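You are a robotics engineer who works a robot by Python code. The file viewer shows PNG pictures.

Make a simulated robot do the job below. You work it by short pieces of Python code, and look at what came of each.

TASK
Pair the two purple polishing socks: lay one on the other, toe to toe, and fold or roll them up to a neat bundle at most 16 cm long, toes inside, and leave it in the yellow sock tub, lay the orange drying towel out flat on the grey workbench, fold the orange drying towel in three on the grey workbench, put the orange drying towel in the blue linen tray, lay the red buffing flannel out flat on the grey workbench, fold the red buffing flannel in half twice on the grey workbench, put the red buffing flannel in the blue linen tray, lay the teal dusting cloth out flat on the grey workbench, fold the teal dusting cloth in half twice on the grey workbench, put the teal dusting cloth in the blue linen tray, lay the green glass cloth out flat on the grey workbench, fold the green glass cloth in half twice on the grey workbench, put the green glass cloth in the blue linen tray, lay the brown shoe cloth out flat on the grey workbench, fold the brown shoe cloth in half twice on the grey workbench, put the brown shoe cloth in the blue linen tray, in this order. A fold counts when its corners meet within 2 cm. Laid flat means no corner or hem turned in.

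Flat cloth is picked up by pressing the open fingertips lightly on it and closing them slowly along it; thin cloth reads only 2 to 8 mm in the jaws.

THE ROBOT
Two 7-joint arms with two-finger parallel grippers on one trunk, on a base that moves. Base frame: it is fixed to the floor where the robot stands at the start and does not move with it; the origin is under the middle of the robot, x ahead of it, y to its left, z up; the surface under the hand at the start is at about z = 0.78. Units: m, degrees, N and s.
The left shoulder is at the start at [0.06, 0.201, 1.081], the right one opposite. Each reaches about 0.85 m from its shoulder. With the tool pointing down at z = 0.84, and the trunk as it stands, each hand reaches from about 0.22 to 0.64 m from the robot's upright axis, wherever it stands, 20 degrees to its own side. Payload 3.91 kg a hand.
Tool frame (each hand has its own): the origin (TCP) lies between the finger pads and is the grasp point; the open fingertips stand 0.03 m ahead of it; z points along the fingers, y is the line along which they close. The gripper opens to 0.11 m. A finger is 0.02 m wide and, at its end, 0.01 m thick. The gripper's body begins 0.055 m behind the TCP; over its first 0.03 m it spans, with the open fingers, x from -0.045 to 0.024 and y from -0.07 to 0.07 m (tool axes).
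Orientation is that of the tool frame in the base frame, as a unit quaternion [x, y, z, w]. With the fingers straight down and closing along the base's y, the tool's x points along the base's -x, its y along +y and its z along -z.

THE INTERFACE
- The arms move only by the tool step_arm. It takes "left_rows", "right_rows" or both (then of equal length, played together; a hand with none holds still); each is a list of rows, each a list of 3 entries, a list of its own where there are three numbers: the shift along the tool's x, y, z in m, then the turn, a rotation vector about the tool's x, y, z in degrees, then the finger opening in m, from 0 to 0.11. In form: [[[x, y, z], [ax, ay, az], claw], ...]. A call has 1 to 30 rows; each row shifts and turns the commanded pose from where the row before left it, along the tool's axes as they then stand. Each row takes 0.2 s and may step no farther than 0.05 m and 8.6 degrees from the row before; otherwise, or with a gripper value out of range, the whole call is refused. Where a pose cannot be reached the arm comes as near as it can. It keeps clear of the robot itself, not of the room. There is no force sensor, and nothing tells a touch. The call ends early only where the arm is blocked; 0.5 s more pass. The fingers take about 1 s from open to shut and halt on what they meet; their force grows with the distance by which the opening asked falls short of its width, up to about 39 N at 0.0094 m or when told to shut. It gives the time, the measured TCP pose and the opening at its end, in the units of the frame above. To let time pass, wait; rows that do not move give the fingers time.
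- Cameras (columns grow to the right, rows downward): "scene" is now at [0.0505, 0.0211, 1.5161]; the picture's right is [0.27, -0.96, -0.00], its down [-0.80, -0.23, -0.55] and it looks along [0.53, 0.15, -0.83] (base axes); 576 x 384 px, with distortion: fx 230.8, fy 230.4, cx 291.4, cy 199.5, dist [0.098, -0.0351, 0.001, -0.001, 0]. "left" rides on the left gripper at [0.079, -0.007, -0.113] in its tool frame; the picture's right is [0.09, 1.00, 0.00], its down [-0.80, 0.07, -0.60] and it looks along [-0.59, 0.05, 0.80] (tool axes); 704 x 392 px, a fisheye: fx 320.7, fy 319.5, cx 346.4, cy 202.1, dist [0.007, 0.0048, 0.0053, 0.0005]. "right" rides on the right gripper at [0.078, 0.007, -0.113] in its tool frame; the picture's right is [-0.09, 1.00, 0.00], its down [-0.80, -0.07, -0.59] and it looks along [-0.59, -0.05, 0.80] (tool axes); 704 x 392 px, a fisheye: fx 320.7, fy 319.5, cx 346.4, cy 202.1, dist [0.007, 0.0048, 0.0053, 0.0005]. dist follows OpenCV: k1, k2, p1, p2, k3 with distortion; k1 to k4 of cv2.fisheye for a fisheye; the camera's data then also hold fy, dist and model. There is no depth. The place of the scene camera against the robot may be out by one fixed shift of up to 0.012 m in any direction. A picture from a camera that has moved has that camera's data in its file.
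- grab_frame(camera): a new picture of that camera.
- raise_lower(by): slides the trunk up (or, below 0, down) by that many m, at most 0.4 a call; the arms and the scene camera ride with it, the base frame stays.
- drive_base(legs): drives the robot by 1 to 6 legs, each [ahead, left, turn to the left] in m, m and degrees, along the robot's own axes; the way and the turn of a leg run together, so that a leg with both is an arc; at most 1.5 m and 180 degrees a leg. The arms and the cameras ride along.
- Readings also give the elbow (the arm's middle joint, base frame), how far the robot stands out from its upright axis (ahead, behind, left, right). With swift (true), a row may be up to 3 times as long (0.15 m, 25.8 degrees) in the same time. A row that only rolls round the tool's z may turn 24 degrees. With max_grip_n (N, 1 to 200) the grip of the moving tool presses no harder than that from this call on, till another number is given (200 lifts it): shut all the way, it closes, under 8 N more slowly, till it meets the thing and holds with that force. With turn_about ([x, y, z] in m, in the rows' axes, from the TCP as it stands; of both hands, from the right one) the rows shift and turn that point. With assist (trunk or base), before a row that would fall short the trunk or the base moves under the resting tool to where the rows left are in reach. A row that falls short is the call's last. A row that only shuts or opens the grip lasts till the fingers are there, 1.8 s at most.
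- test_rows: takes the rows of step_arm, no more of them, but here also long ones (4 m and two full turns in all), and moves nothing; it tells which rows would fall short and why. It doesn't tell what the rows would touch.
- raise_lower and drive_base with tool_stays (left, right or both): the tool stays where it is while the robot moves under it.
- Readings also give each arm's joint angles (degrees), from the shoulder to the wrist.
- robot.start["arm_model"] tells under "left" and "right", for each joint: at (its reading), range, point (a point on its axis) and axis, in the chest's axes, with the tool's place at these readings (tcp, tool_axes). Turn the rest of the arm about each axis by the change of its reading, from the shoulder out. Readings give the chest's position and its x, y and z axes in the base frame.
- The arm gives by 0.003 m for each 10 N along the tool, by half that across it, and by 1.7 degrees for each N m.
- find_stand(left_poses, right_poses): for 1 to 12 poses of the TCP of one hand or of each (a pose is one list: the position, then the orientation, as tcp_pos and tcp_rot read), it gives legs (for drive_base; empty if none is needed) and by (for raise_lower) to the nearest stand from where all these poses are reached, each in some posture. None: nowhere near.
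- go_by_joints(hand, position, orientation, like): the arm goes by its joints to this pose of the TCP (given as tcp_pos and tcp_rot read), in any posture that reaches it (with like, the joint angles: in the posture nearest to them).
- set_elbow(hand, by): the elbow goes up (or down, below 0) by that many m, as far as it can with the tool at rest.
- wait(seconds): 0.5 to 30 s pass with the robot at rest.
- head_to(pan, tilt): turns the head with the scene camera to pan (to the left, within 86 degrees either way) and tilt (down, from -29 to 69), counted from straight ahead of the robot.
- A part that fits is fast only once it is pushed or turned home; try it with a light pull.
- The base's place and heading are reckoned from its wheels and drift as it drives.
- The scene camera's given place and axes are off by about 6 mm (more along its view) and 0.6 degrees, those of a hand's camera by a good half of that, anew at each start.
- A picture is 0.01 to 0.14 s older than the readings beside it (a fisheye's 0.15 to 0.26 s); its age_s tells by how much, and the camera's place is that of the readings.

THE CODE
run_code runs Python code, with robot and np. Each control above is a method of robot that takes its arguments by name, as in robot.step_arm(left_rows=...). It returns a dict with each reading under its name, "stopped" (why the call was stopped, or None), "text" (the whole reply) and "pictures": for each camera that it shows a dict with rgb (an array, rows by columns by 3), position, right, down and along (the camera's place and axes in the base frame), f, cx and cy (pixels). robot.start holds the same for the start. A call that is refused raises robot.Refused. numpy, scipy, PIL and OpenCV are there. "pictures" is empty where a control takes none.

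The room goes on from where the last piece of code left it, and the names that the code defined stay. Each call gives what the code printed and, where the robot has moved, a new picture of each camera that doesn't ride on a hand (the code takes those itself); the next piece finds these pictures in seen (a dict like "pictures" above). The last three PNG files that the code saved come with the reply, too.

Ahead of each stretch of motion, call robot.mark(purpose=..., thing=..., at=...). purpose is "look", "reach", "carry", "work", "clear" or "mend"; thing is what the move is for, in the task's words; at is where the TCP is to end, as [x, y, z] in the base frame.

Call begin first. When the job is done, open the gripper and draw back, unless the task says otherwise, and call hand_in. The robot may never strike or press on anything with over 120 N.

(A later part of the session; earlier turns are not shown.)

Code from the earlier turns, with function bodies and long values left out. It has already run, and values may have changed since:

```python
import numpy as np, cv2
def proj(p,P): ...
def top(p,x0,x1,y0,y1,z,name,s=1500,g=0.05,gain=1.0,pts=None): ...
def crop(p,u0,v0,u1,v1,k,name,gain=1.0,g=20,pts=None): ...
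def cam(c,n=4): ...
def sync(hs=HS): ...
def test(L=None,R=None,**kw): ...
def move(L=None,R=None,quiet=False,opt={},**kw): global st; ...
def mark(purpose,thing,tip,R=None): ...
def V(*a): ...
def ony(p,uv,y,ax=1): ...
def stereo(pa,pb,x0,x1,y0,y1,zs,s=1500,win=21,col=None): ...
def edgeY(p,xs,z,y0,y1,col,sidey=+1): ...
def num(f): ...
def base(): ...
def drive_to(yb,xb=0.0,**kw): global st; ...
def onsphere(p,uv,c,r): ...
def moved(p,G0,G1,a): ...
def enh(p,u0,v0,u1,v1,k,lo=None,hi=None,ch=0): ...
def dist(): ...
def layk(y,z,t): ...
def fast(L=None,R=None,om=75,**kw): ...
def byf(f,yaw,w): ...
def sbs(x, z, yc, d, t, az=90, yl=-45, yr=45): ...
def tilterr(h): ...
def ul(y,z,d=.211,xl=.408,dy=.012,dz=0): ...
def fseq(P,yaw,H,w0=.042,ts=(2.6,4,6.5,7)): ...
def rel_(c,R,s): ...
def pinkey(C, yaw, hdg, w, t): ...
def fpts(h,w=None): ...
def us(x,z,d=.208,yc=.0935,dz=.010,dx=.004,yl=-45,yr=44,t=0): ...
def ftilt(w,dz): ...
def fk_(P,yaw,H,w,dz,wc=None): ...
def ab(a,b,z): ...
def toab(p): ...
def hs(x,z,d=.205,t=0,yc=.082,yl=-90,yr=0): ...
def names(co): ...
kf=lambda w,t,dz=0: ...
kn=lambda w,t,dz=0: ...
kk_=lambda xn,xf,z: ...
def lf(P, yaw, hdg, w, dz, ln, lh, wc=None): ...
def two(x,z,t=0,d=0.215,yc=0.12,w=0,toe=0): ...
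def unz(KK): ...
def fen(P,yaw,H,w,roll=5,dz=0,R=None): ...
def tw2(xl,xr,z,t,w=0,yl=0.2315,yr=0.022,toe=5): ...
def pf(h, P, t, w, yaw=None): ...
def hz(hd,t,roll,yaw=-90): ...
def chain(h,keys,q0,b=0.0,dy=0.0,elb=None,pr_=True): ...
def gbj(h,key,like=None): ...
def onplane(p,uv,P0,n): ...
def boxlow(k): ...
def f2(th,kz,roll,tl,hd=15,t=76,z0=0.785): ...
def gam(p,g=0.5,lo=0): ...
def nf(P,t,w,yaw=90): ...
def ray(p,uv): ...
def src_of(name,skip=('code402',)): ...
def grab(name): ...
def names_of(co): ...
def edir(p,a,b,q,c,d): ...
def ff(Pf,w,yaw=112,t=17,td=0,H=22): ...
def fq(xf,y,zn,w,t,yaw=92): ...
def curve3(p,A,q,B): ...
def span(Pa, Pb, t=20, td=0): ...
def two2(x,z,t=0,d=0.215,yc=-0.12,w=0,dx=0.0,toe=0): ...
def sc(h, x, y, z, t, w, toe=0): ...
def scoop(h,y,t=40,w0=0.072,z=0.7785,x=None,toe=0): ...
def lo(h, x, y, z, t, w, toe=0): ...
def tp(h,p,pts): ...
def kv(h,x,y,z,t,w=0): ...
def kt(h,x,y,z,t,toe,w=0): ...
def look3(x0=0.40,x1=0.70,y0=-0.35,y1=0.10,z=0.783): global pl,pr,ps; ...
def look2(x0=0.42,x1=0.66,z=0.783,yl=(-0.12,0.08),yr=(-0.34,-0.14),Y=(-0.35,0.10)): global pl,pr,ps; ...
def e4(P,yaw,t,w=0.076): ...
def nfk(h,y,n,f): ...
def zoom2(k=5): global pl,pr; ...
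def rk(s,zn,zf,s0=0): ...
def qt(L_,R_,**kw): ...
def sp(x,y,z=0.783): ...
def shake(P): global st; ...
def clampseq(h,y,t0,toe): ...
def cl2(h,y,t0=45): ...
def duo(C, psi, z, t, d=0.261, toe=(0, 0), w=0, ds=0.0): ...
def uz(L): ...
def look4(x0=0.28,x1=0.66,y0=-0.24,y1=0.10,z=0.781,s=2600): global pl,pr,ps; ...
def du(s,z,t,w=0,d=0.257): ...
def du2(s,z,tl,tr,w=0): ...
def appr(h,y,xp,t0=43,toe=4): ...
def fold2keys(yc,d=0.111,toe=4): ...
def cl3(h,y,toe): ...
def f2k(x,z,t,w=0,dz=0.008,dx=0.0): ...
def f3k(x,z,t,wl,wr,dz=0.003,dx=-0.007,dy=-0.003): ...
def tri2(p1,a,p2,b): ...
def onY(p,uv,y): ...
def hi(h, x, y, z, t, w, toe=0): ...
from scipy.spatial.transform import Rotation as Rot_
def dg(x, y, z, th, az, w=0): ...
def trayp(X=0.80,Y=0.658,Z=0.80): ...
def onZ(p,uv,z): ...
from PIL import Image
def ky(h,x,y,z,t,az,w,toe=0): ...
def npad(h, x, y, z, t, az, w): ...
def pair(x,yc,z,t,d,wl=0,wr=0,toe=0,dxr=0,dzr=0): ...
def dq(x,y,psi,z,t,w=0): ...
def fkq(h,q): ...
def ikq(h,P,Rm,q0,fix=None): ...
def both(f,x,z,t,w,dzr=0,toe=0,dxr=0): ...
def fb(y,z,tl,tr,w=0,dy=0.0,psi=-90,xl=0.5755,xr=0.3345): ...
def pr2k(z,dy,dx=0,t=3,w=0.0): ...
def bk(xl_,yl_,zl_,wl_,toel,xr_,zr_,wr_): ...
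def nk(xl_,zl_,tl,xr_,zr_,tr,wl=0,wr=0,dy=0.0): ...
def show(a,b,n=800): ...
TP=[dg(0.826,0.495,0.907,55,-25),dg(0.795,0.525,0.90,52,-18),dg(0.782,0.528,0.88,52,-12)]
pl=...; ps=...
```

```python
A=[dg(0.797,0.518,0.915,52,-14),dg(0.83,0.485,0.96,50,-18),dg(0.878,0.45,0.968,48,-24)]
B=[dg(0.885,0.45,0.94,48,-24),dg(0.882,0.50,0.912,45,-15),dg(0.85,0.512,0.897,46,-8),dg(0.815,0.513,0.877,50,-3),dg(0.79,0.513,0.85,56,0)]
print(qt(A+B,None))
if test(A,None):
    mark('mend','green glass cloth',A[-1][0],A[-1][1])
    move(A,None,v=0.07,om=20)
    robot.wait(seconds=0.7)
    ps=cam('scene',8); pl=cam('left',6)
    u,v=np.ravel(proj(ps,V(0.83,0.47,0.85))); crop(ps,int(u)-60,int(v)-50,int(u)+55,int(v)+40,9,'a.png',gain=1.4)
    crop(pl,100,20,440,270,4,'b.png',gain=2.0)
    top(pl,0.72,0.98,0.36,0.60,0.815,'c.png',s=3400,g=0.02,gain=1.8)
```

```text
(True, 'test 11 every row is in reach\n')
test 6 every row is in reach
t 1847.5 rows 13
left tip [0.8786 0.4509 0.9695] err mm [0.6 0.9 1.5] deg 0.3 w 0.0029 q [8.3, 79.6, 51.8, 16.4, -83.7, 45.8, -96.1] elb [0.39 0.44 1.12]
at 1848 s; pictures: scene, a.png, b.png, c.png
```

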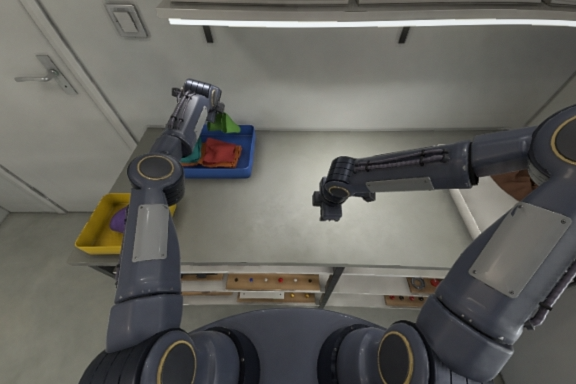

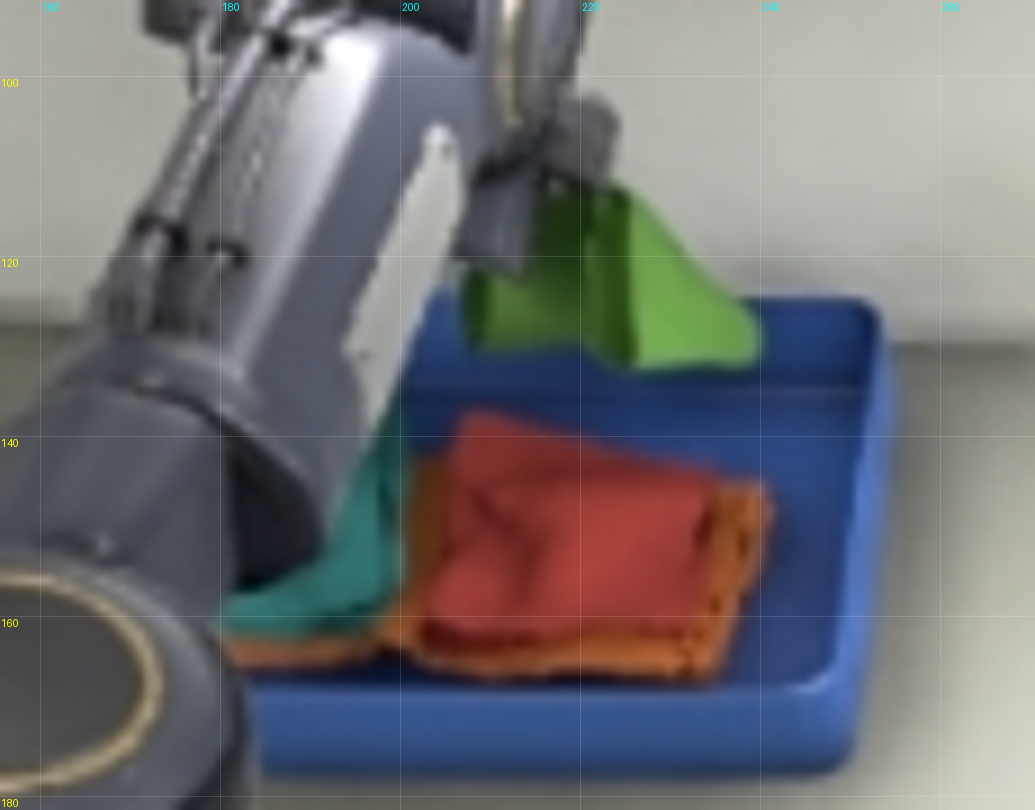

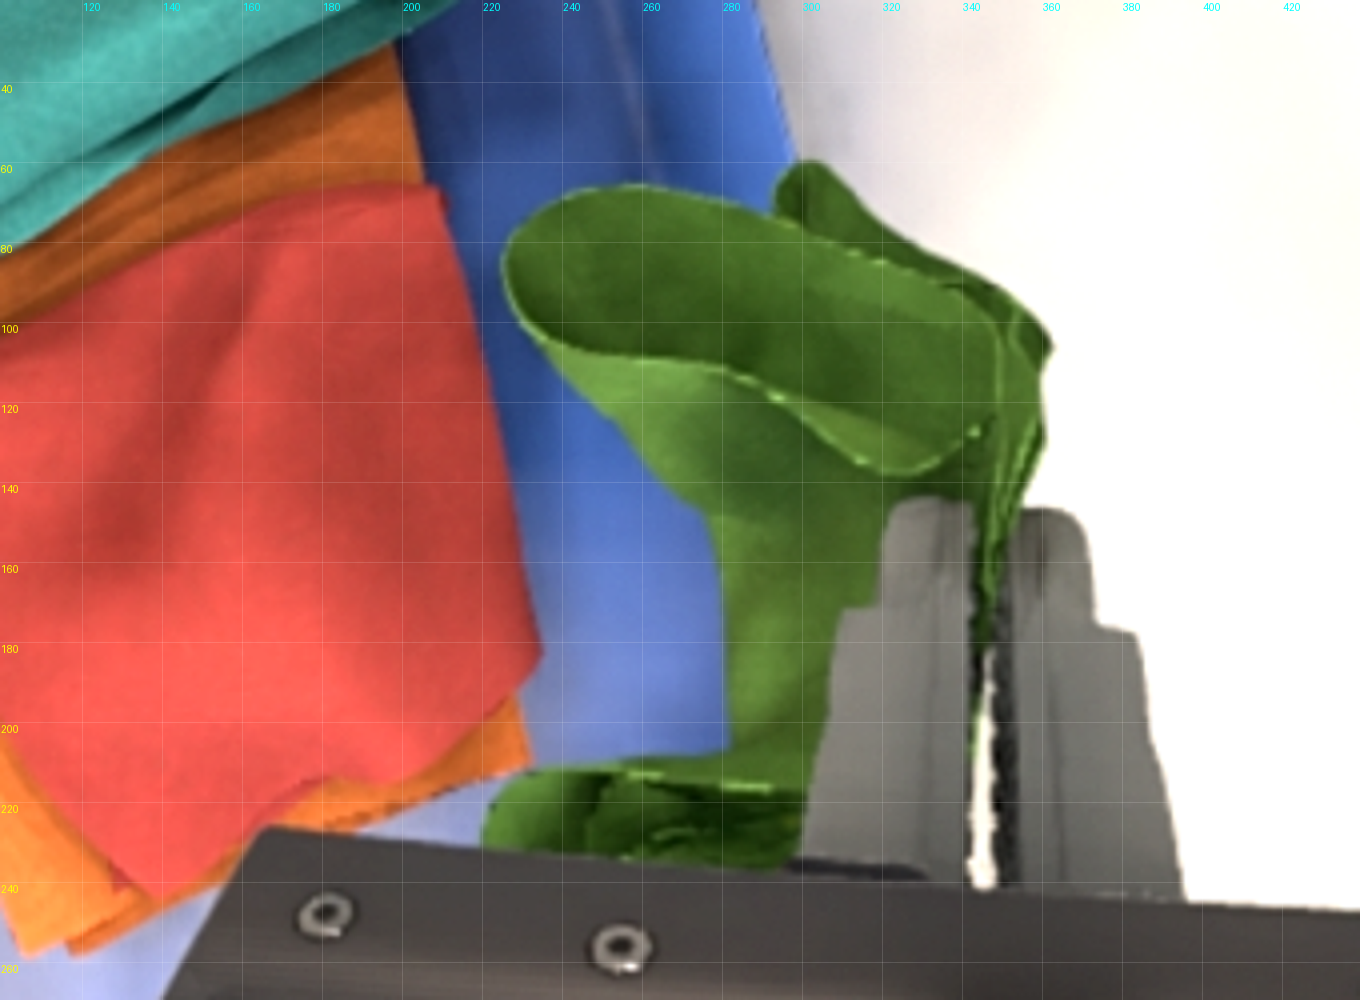

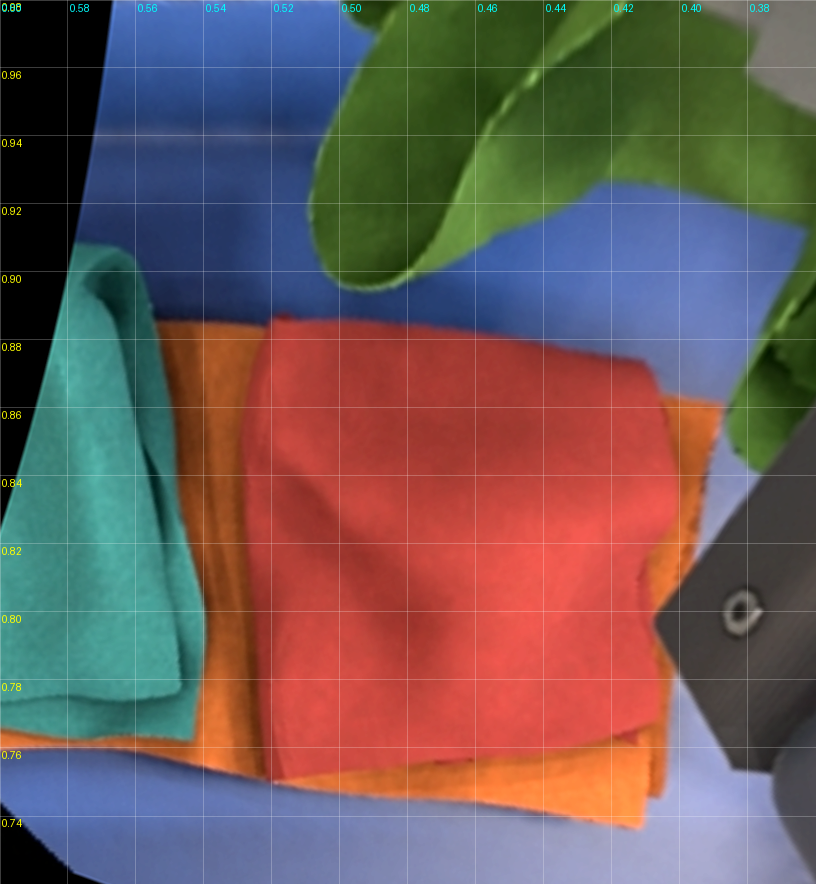

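```python
print('left end',tri2(ps,(208.5,130),pl,(226,88)),tri2(ps,(208.5,130),pl,(240,70)))
print('right end',tri2(ps,(225,132),pl,(221,225)))
for z in (0.83,0.85,0.87): print(z,onZ(ps,(239,130),z))
print('red far-left',tri2(ps,(207.5,137.3),pl,(208,66)))
print('red far-right',tri2(ps,(235.5,143.5),pl,(235,183)))
print('orange far-right',tri2(ps,(240.5,145.5),pl,(232,210)))
print('red near-right',tri2(ps,(232,161),pl,(139,244)))
print('rim',onZ(ps,(250,124.5),0.84),onZ(ps,(220,124.5),0.84),'floor',onZ(ps,(220,135),0.787))
```

```text
left end (array([0.8664, 0.5003, 0.8827]), 0.0004) (array([0.8883, 0.5092, 0.866 ]), 0.0015)
right end (array([0.8235, 0.4228, 0.9064]), 0.0041)
0.83 [0.937 0.396 0.83 ]
0.85 [0.911 0.389 0.85 ]
0.87 [0.886 0.382 0.87 ]
red far-left (array([0.8767, 0.5201, 0.837 ]), 0.0006)
red far-right (array([0.8762, 0.4079, 0.8062]), 0.0012)
orange far-right (array([0.8628, 0.3846, 0.8066]), 0.0005)
red near-right (array([0.7674, 0.4058, 0.8087]), 0.0035)
rim [0.963 0.348 0.84 ] [0.96  0.481 0.84 ] floor [0.954 0.494 0.787]
at 1848 s; pictures: none, as the robot has not moved
```

```python
def dgy(x,y,z,th,az,yaw,w=0):
    k=dg(x,y,z,th,az,w); return (k[0],Rot_.from_rotvec([0,0,np.radians(yaw)])*k[1],w)
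B=[dgy(0.886,0.447,0.94,46,-24,-14),dgy(0.886,0.447,0.90,44,-22,-16),dgy(0.88,0.495,0.888,42,-12,-16)]
C=[dgy(0.85,0.503,0.885,44,-6,-12),dgy(0.815,0.507,0.872,48,-2,-6),dgy(0.788,0.508,0.85,56,0,0)]
if test(B+C,None):
    mark('carry','green glass cloth',C[-1][0],C[-1][1])
    move(B+C[:1],None,v=0.06,om=20)
    robot.wait(seconds=0.5)
    ps=cam('scene',8); pl=cam('left',6)
    u,v=np.ravel(proj(ps,V(0.83,0.47,0.85))); crop(ps,int(u)-60,int(v)-50,int(u)+55,int(v)+40,9,'a.png',gain=1.4)
    crop(pl,160,20,480,270,4,'b.png',gain=2.0)
    top(pl,0.72,0.98,0.36,0.60,0.815,'c.png',s=3400,g=0.02,gain=1.8)
```

```text
test 10 left hand would fall short: row 5 (row 5: joint 4 at its end (1 is at the shoulder); short by 0.031 m and 4.0 degrees; another posture of the arm reaches the last pose; with assist the robot looks for a place from which the rows are in reach)
at 1848 s; pictures: scene
```

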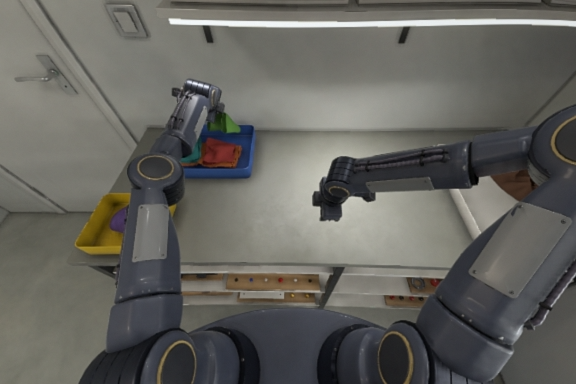

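```python
done=False
for th,x0,yw in ((40,0.884,-14),(36,0.882,-14),(36,0.877,-14),(34,0.874,-12)):
    B=[dgy(x0,0.447,0.94,th+4,-24,yw+2),dgy(x0,0.447,0.90,th,-24,yw),dgy(x0-0.008,0.495,0.888,th,-14,yw)]
    C=[dgy(0.85,0.503,0.885,th+4,-7,-11),dgy(0.815,0.507,0.872,48,-2,-6),dgy(0.788,0.508,0.85,56,0,0)]
    ok,tx=qt(B+C,None); print(th,x0,yw,ok,tx[:120])
    if ok: done=True; break
if done:
    mark('carry','green glass cloth',C[-1][0],C[-1][1])
    move(B+C[:1],None,v=0.06,om=20)
    robot.wait(seconds=0.5)
    ps=cam('scene',8); pl=cam('left',6)
    u,v=np.ravel(proj(ps,V(0.83,0.47,0.85))); crop(ps,int(u)-60,int(v)-50,int(u)+55,int(v)+40,9,'a.png',gain=1.4)
    crop(pl,160,20,480,270,4,'b.png',gain=2.0)
    top(pl,0.72,0.98,0.36,0.60,0.815,'c.png',s=3400,g=0.02,gain=1.8)
```

```text
40 0.884 -14 True test 10 every row is in reach

t 1852.0 rows 15
left tip [0.8506 0.5021 0.8838] err mm [ 0.6 -0.9 -1.2] deg 0.3 w 0.0029 q [25.0, 83.2, 66.4, 25.3, -74.4, 40.5, -112.3] elb [0.37 0.52 1.07]
at 1853 s; pictures: scene, a.png, b.png, c.png
```

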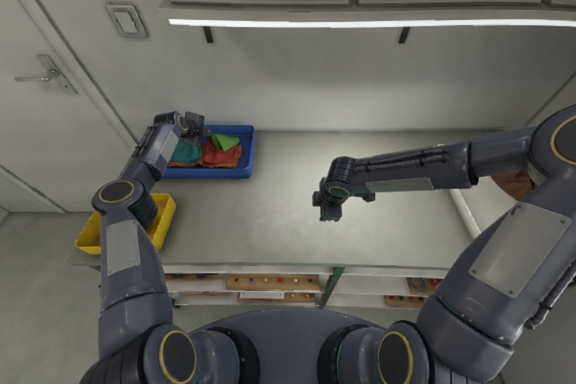

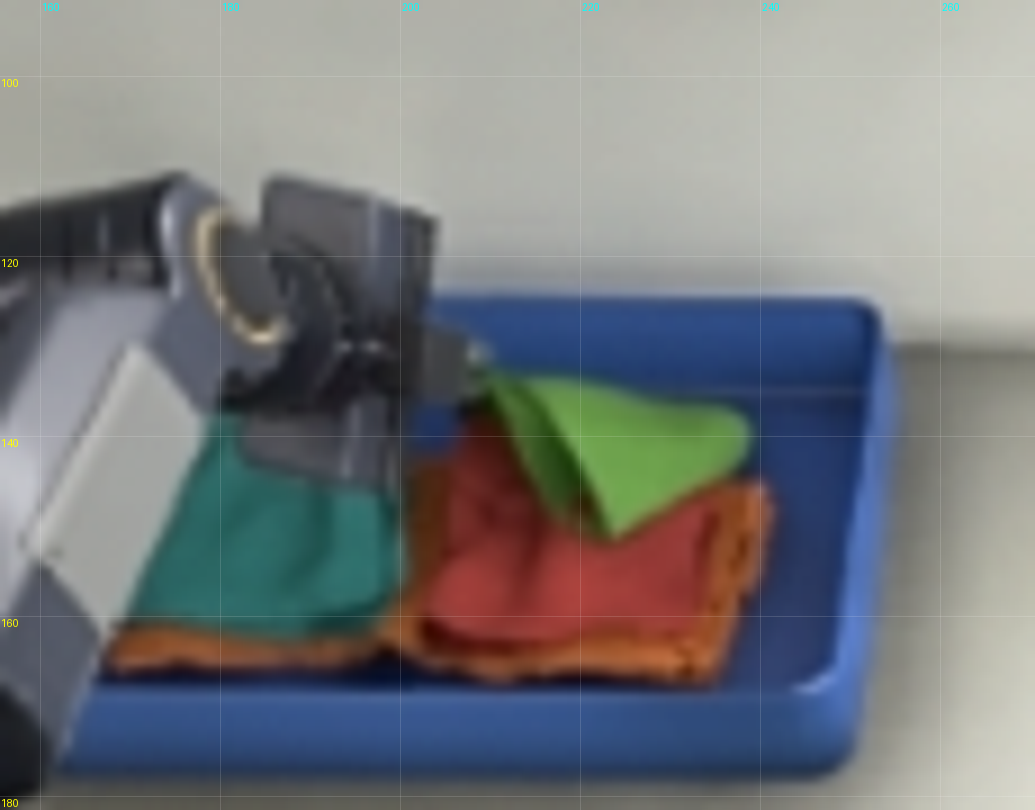

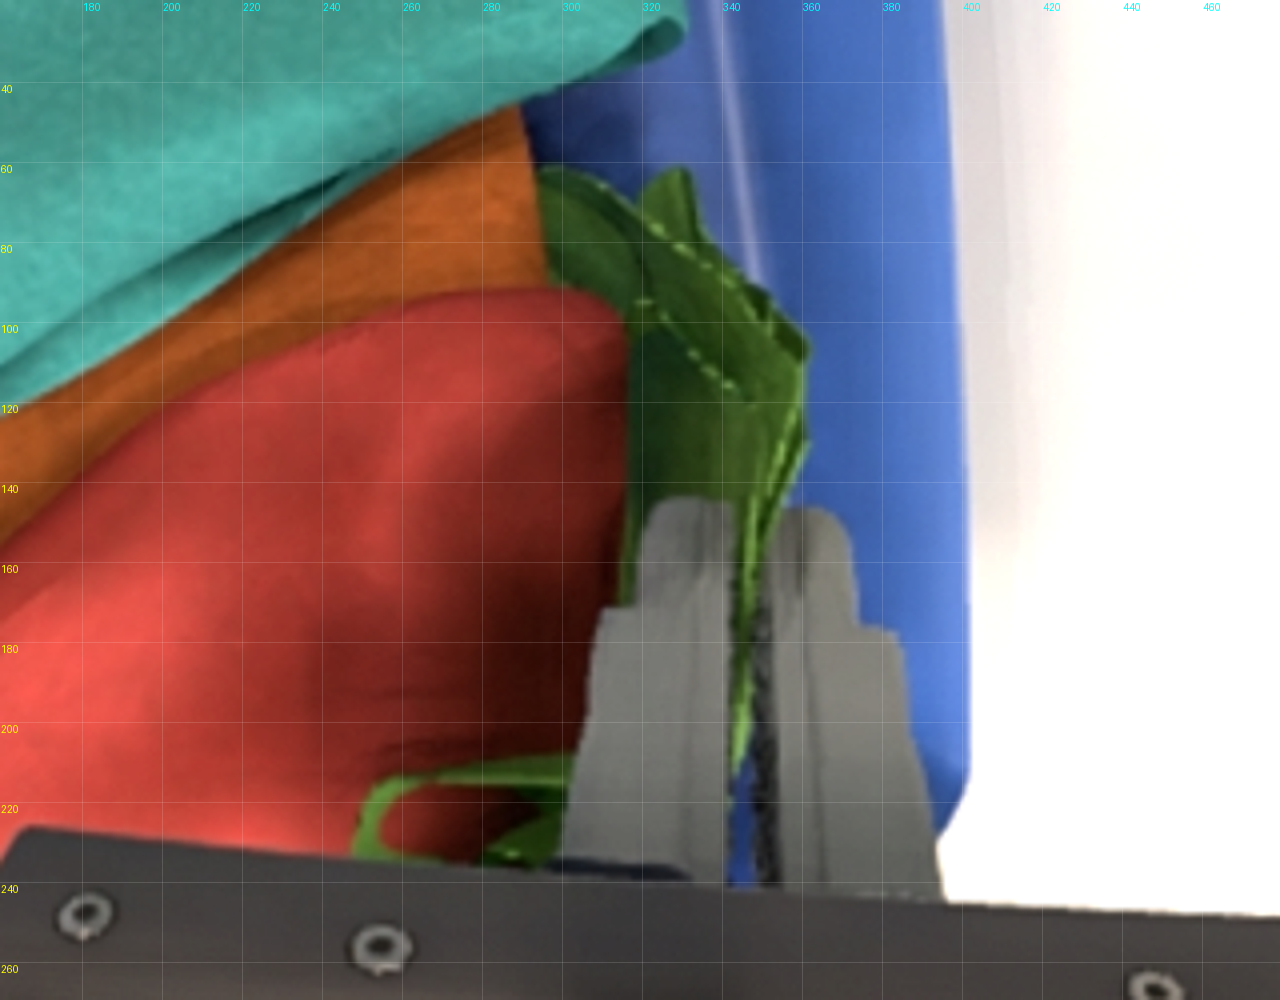

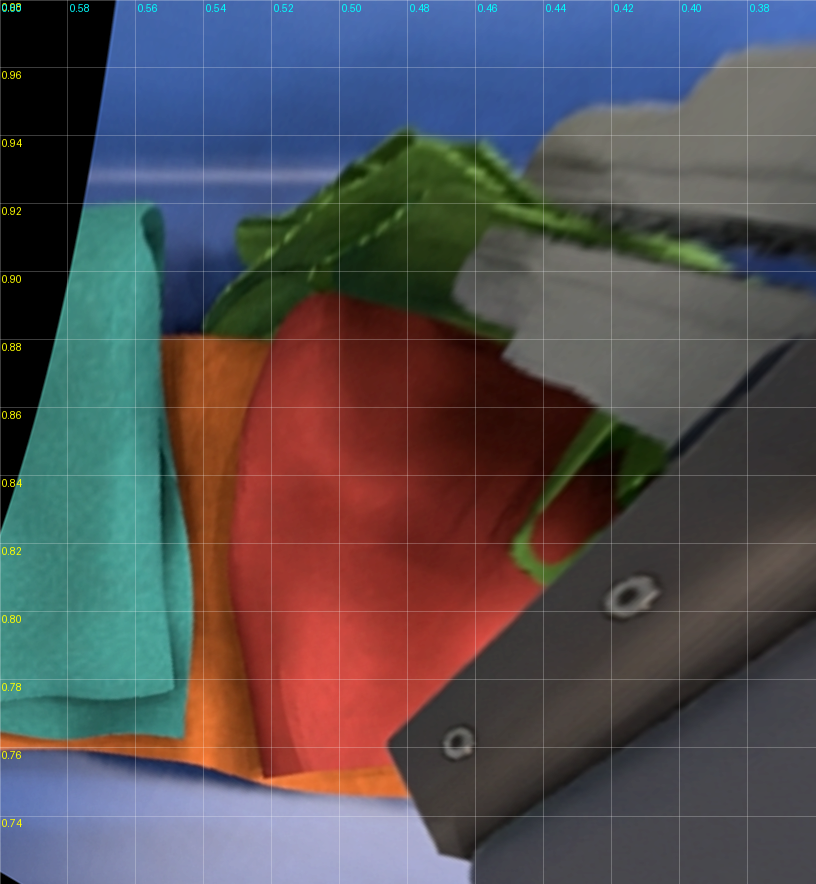

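```python
C=[dgy(0.817,0.51,0.875,48,-2,-6),dgy(0.79,0.515,0.853,56,0,0)]
if test(C,None):
    move(C,None,v=0.05,om=20)
    robot.wait(seconds=0.5)
    ps=cam('scene',8); pl=cam('left',6)
    u,v=np.ravel(proj(ps,V(0.83,0.47,0.85))); crop(ps,int(u)-60,int(v)-50,int(u)+55,int(v)+40,9,'a.png',gain=1.4)
    crop(pl,200,20,520,270,4,'b.png',gain=2.0)
    top(pl,0.72,0.98,0.36,0.60,0.825,'c.png',s=3400,g=0.02,gain=1.8)
```

```text
test 4 every row is in reach
t 1854.6 rows 9
left tip [0.7894 0.5157 0.8527] err mm [-0.6  0.7 -0.3] deg 0.5 w 0.0029 q [29.4, 76.3, 54.2, 41.8, -79.4, 46.6, -80.4] elb [0.35 0.55 1.1 ]
at 1855 s; pictures: scene, a.png, b.png, c.png
```

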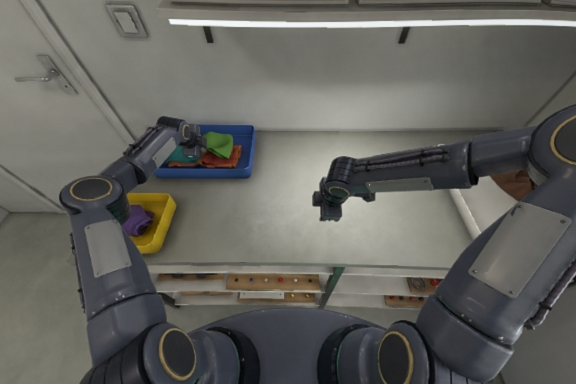

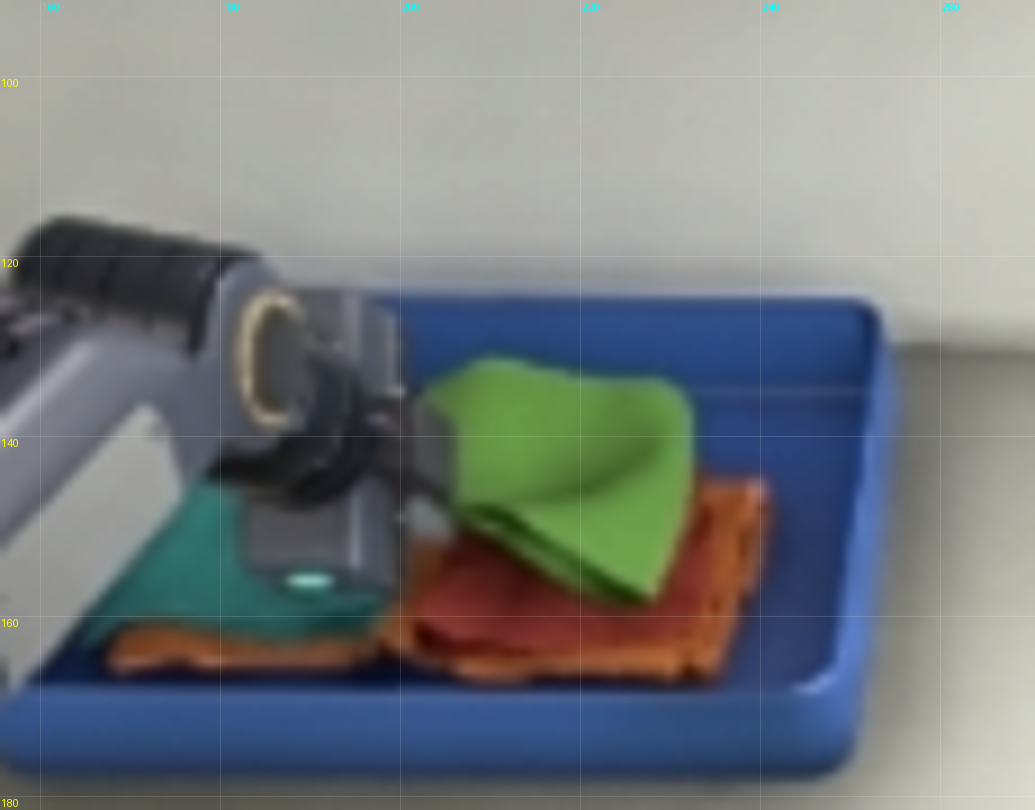

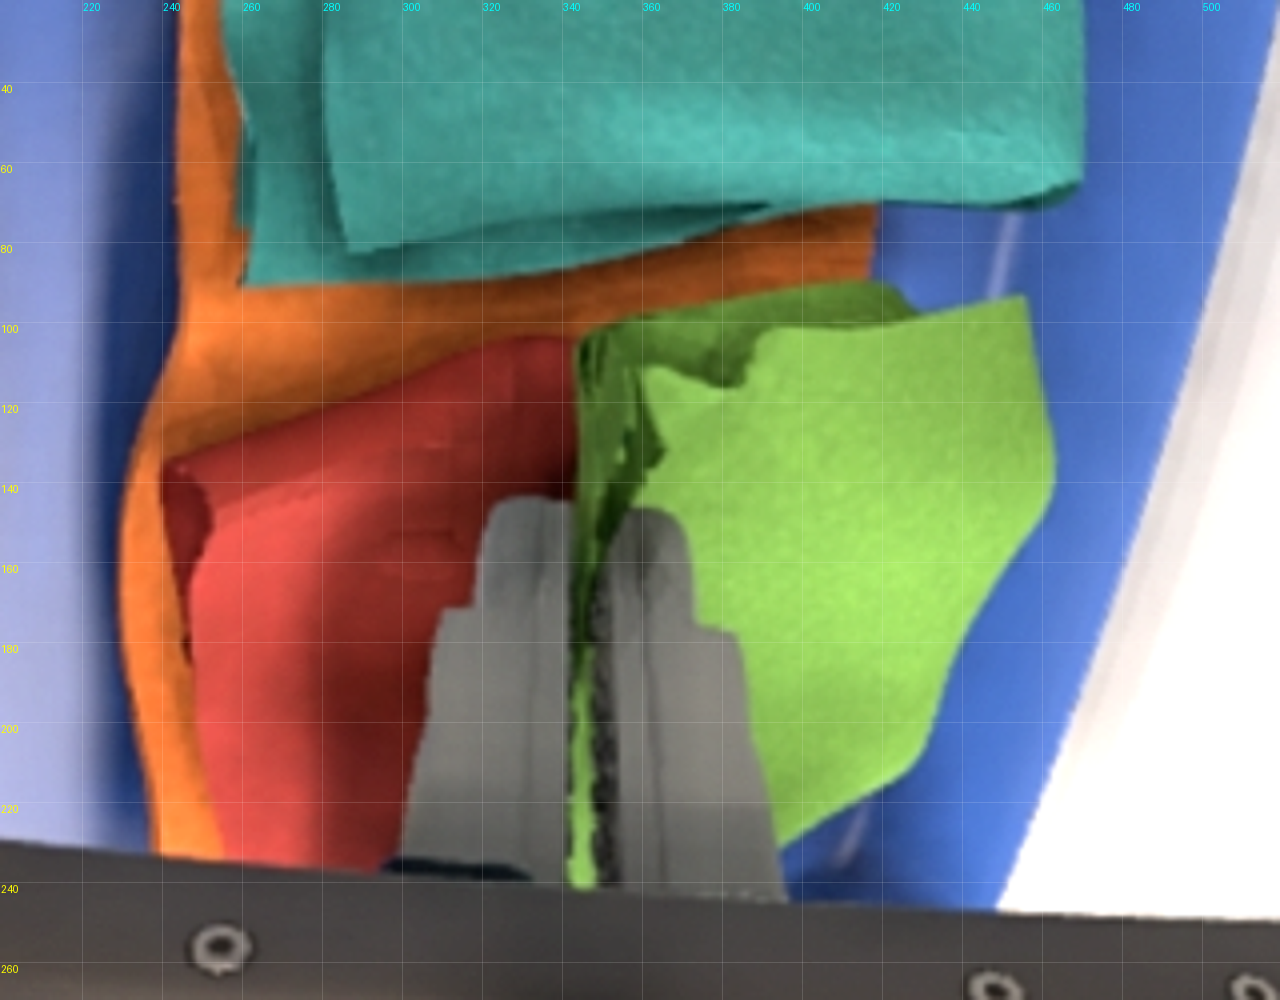

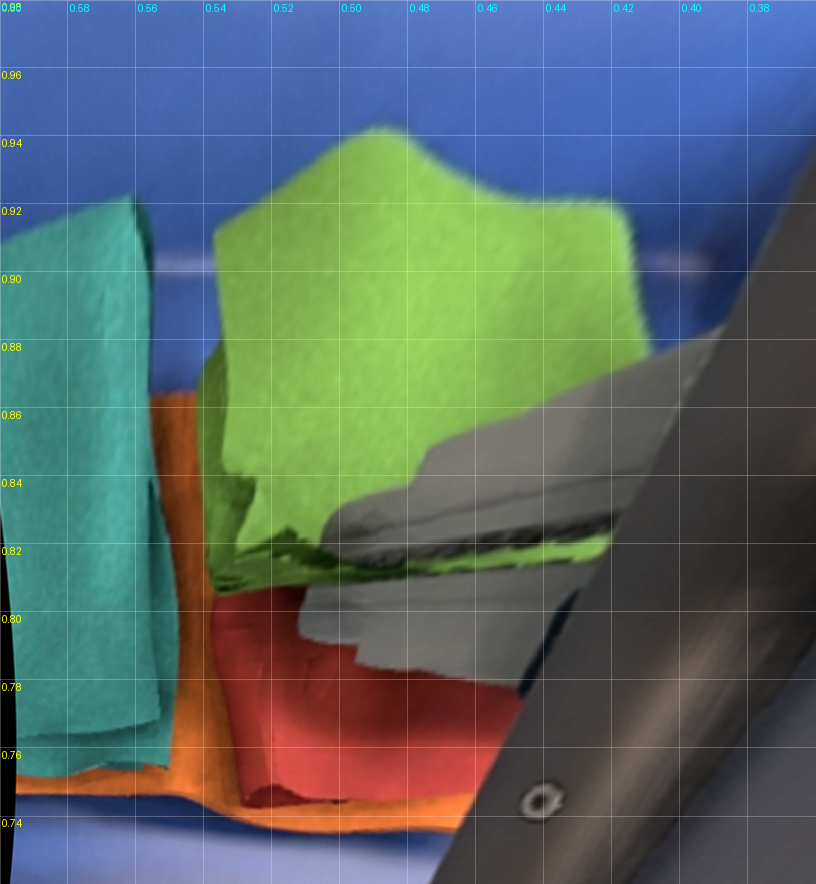

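```python
K1=[kt('l',0.788,0.514,0.839,32,0,0)]
K2=[kt('l',0.788,0.514,0.841,32,0,0.015),kt('l',0.771,0.514,0.843,30,0,0.016),kt('l',0.757,0.514,0.853,28,0,0.018),kt('l',0.74,0.514,0.895,30,0,0.03)]
if test(K1+K2,None):
    move(K1,None,v=0.04,quiet=True)
    mark('clear','green glass cloth',K2[-1][0],K2[-1][1])
    move(K2,None,v=0.05)
    robot.wait(seconds=0.5)
    ps=cam('scene',8); pl=cam('left',8)
    u,v=np.ravel(proj(ps,V(0.83,0.47,0.85))); crop(ps,int(u)-60,int(v)-50,int(u)+55,int(v)+40,9,'a.png',gain=1.4)
    crop(pl,260,30,520,250,5,'b.png',gain=1.8)
    top(pl,0.72,0.98,0.36,0.60,0.83,'c.png',s=3400,g=0.02,gain=1.8)
```

```text
test 7 every row is in reach
t 1858.7 rows 11
left tip [0.7399 0.5136 0.8944] err mm [-0.1 -0.4 -0.6] deg 0.1 w 0.0301 q [34.3, 66.4, 54.8, 56.7, -78.3, 52.2, -73.7] elb [0.32 0.58 1.15]
at 1859 s; pictures: scene, a.png, b.png, c.png
```

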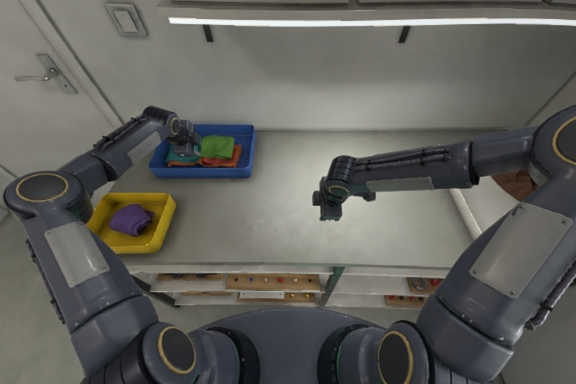

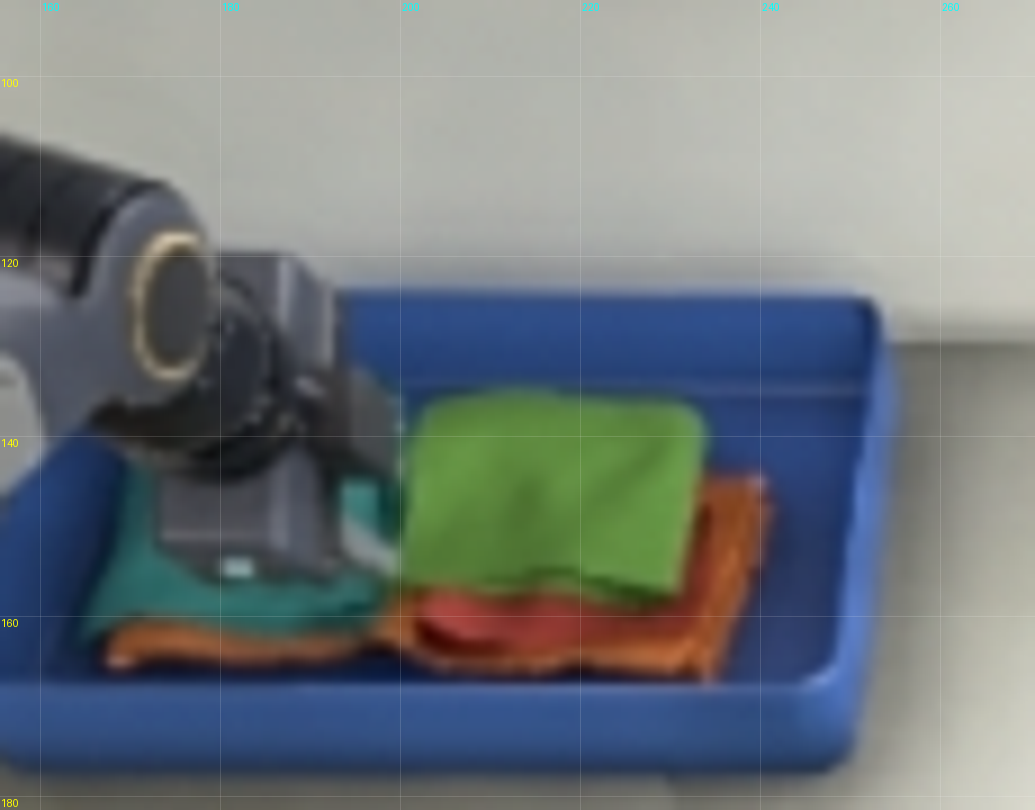

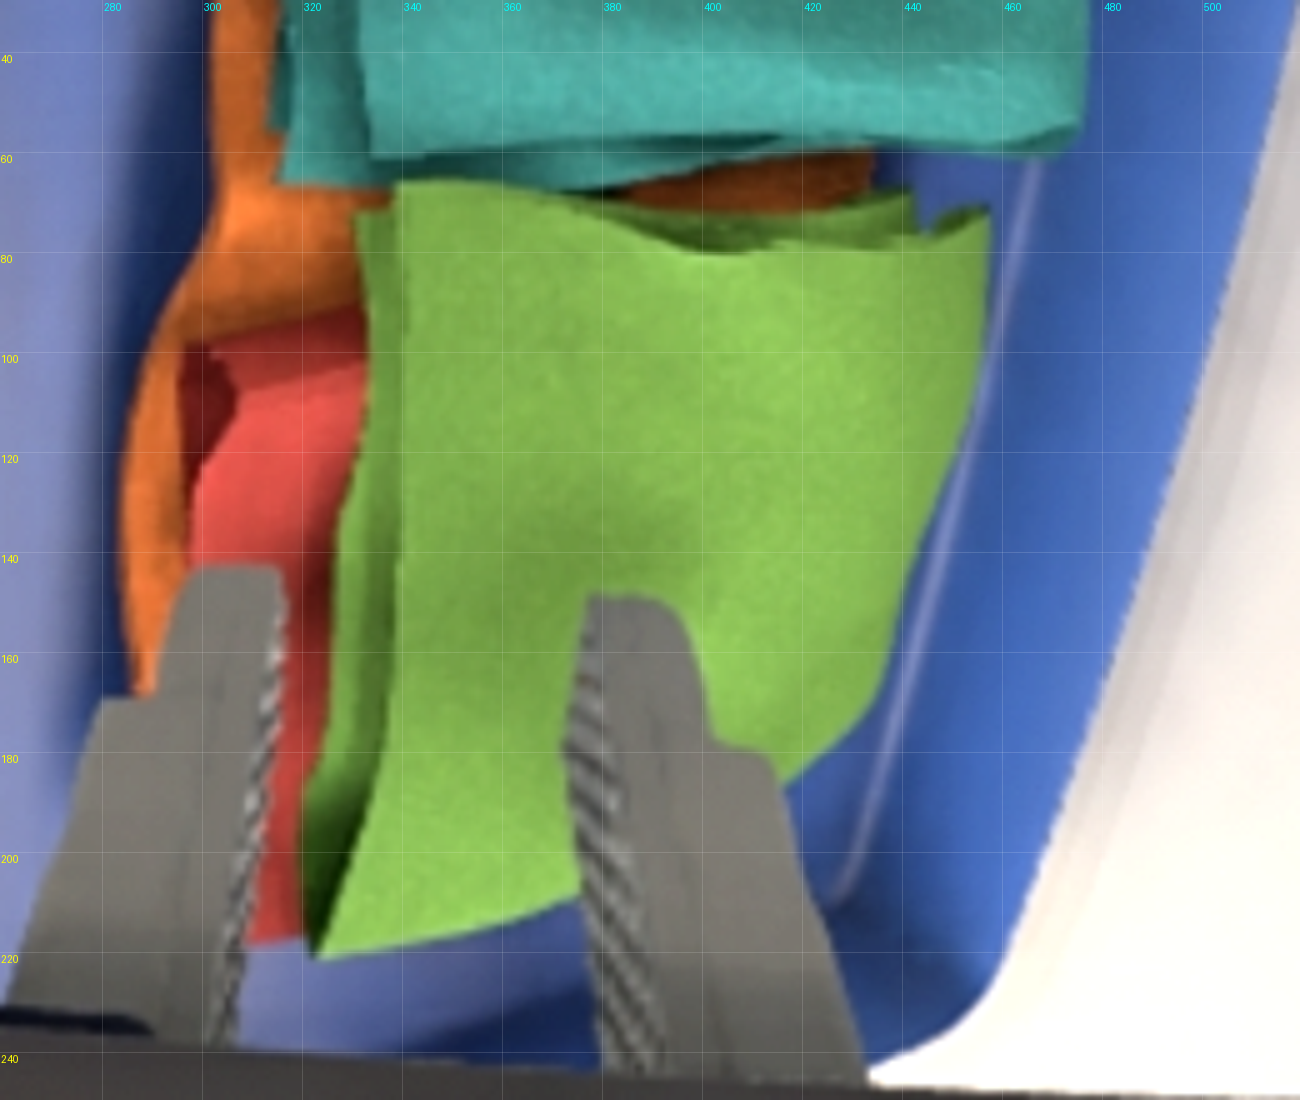

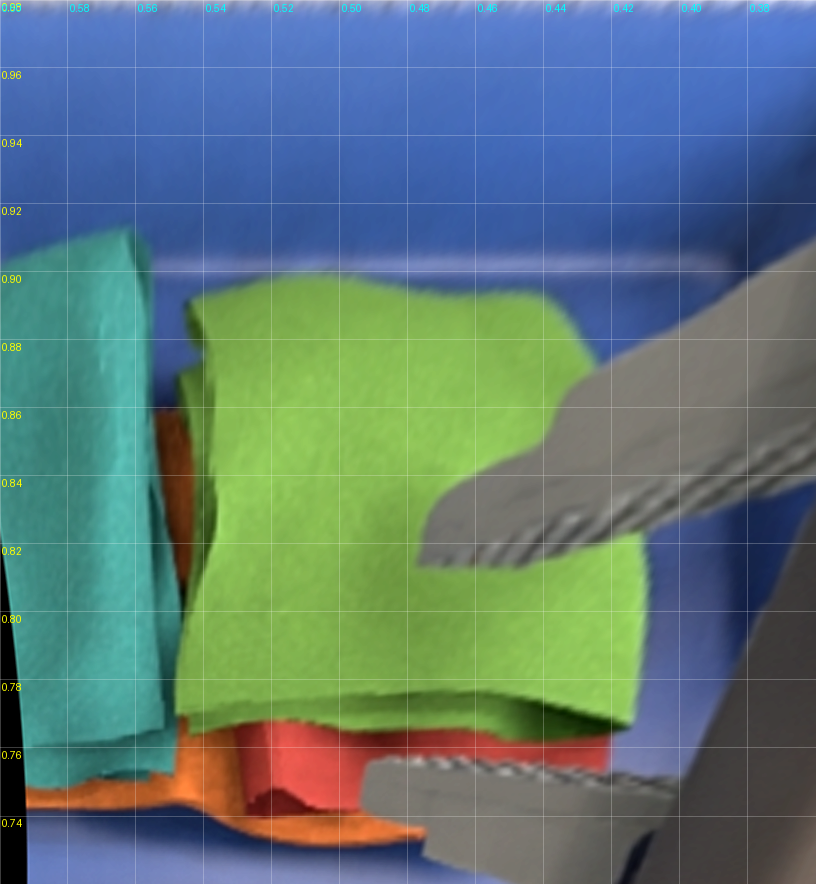

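```python
KL=[kt('l',0.69,0.48,0.945,28,0,0.04),kt('l',0.58,0.36,0.97,15,0,0.046),kt('l',0.50,0.26,0.97,5,0,0.046)]
if test(KL,None):
    mark('clear','green glass cloth',KL[-1][0],KL[-1][1])
    move(KL,None,v=0.22)
    pT=cam('scene',8); top(pT,0.66,1.0,0.30,0.75,0.82,'b.png',s=2400,g=0.05,gain=1.5)
    mark('reach','brown shoe cloth',V(0.49,-0.24,0.97),KL[-1][1])
    r=drive_to(-0.33,xb=0.0); sync()
    ps=cam('scene',10); pr=cam('right',6)
    top(ps,0.40,0.90,-0.90,-0.40,0.79,'a.png',s=2200,g=0.05,gain=1.5)
    Image.fromarray(gam(pr,0.7)['rgb'].astype(np.uint8)).resize((1408,784)).save('c.png')
```

```text
test 11 every row is in reach
t 1862.5 rows 10
left tip [0.5018 0.2589 0.969 ] err mm [ 1.8 -1.1 -1. ] deg 0.4 w 0.0463 q [17.4, 50.3, 58.9, 94.4, -63.7, 77.7, -31.4] elb [0.31 0.52 1.26]
stopped None t 1865.5 base [ 0.0026 -0.3246  1.1   ]
left tip [ 0.4942 -0.2314  0.9687] err mm [ 1.8 -1.1 -1. ] deg 0.4 w 0.0463 q [17.6, 50.3, 58.8, 94.5, -63.6, 77.6, -31.5] elb [0.31 0.03 1.26]
right tip [ 0.4537 -0.4245  0.8983] err mm [-0.2 -0.3 -0. ] deg 0.1 w 0.0396 q [15.8, 39.4, 39.5, 116.4, -70.3, 45.8, -19.1] elb [ 0.27 -0.67  1.3 ]
at 1865 s; pictures: scene, b.png, a.png, c.png
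```

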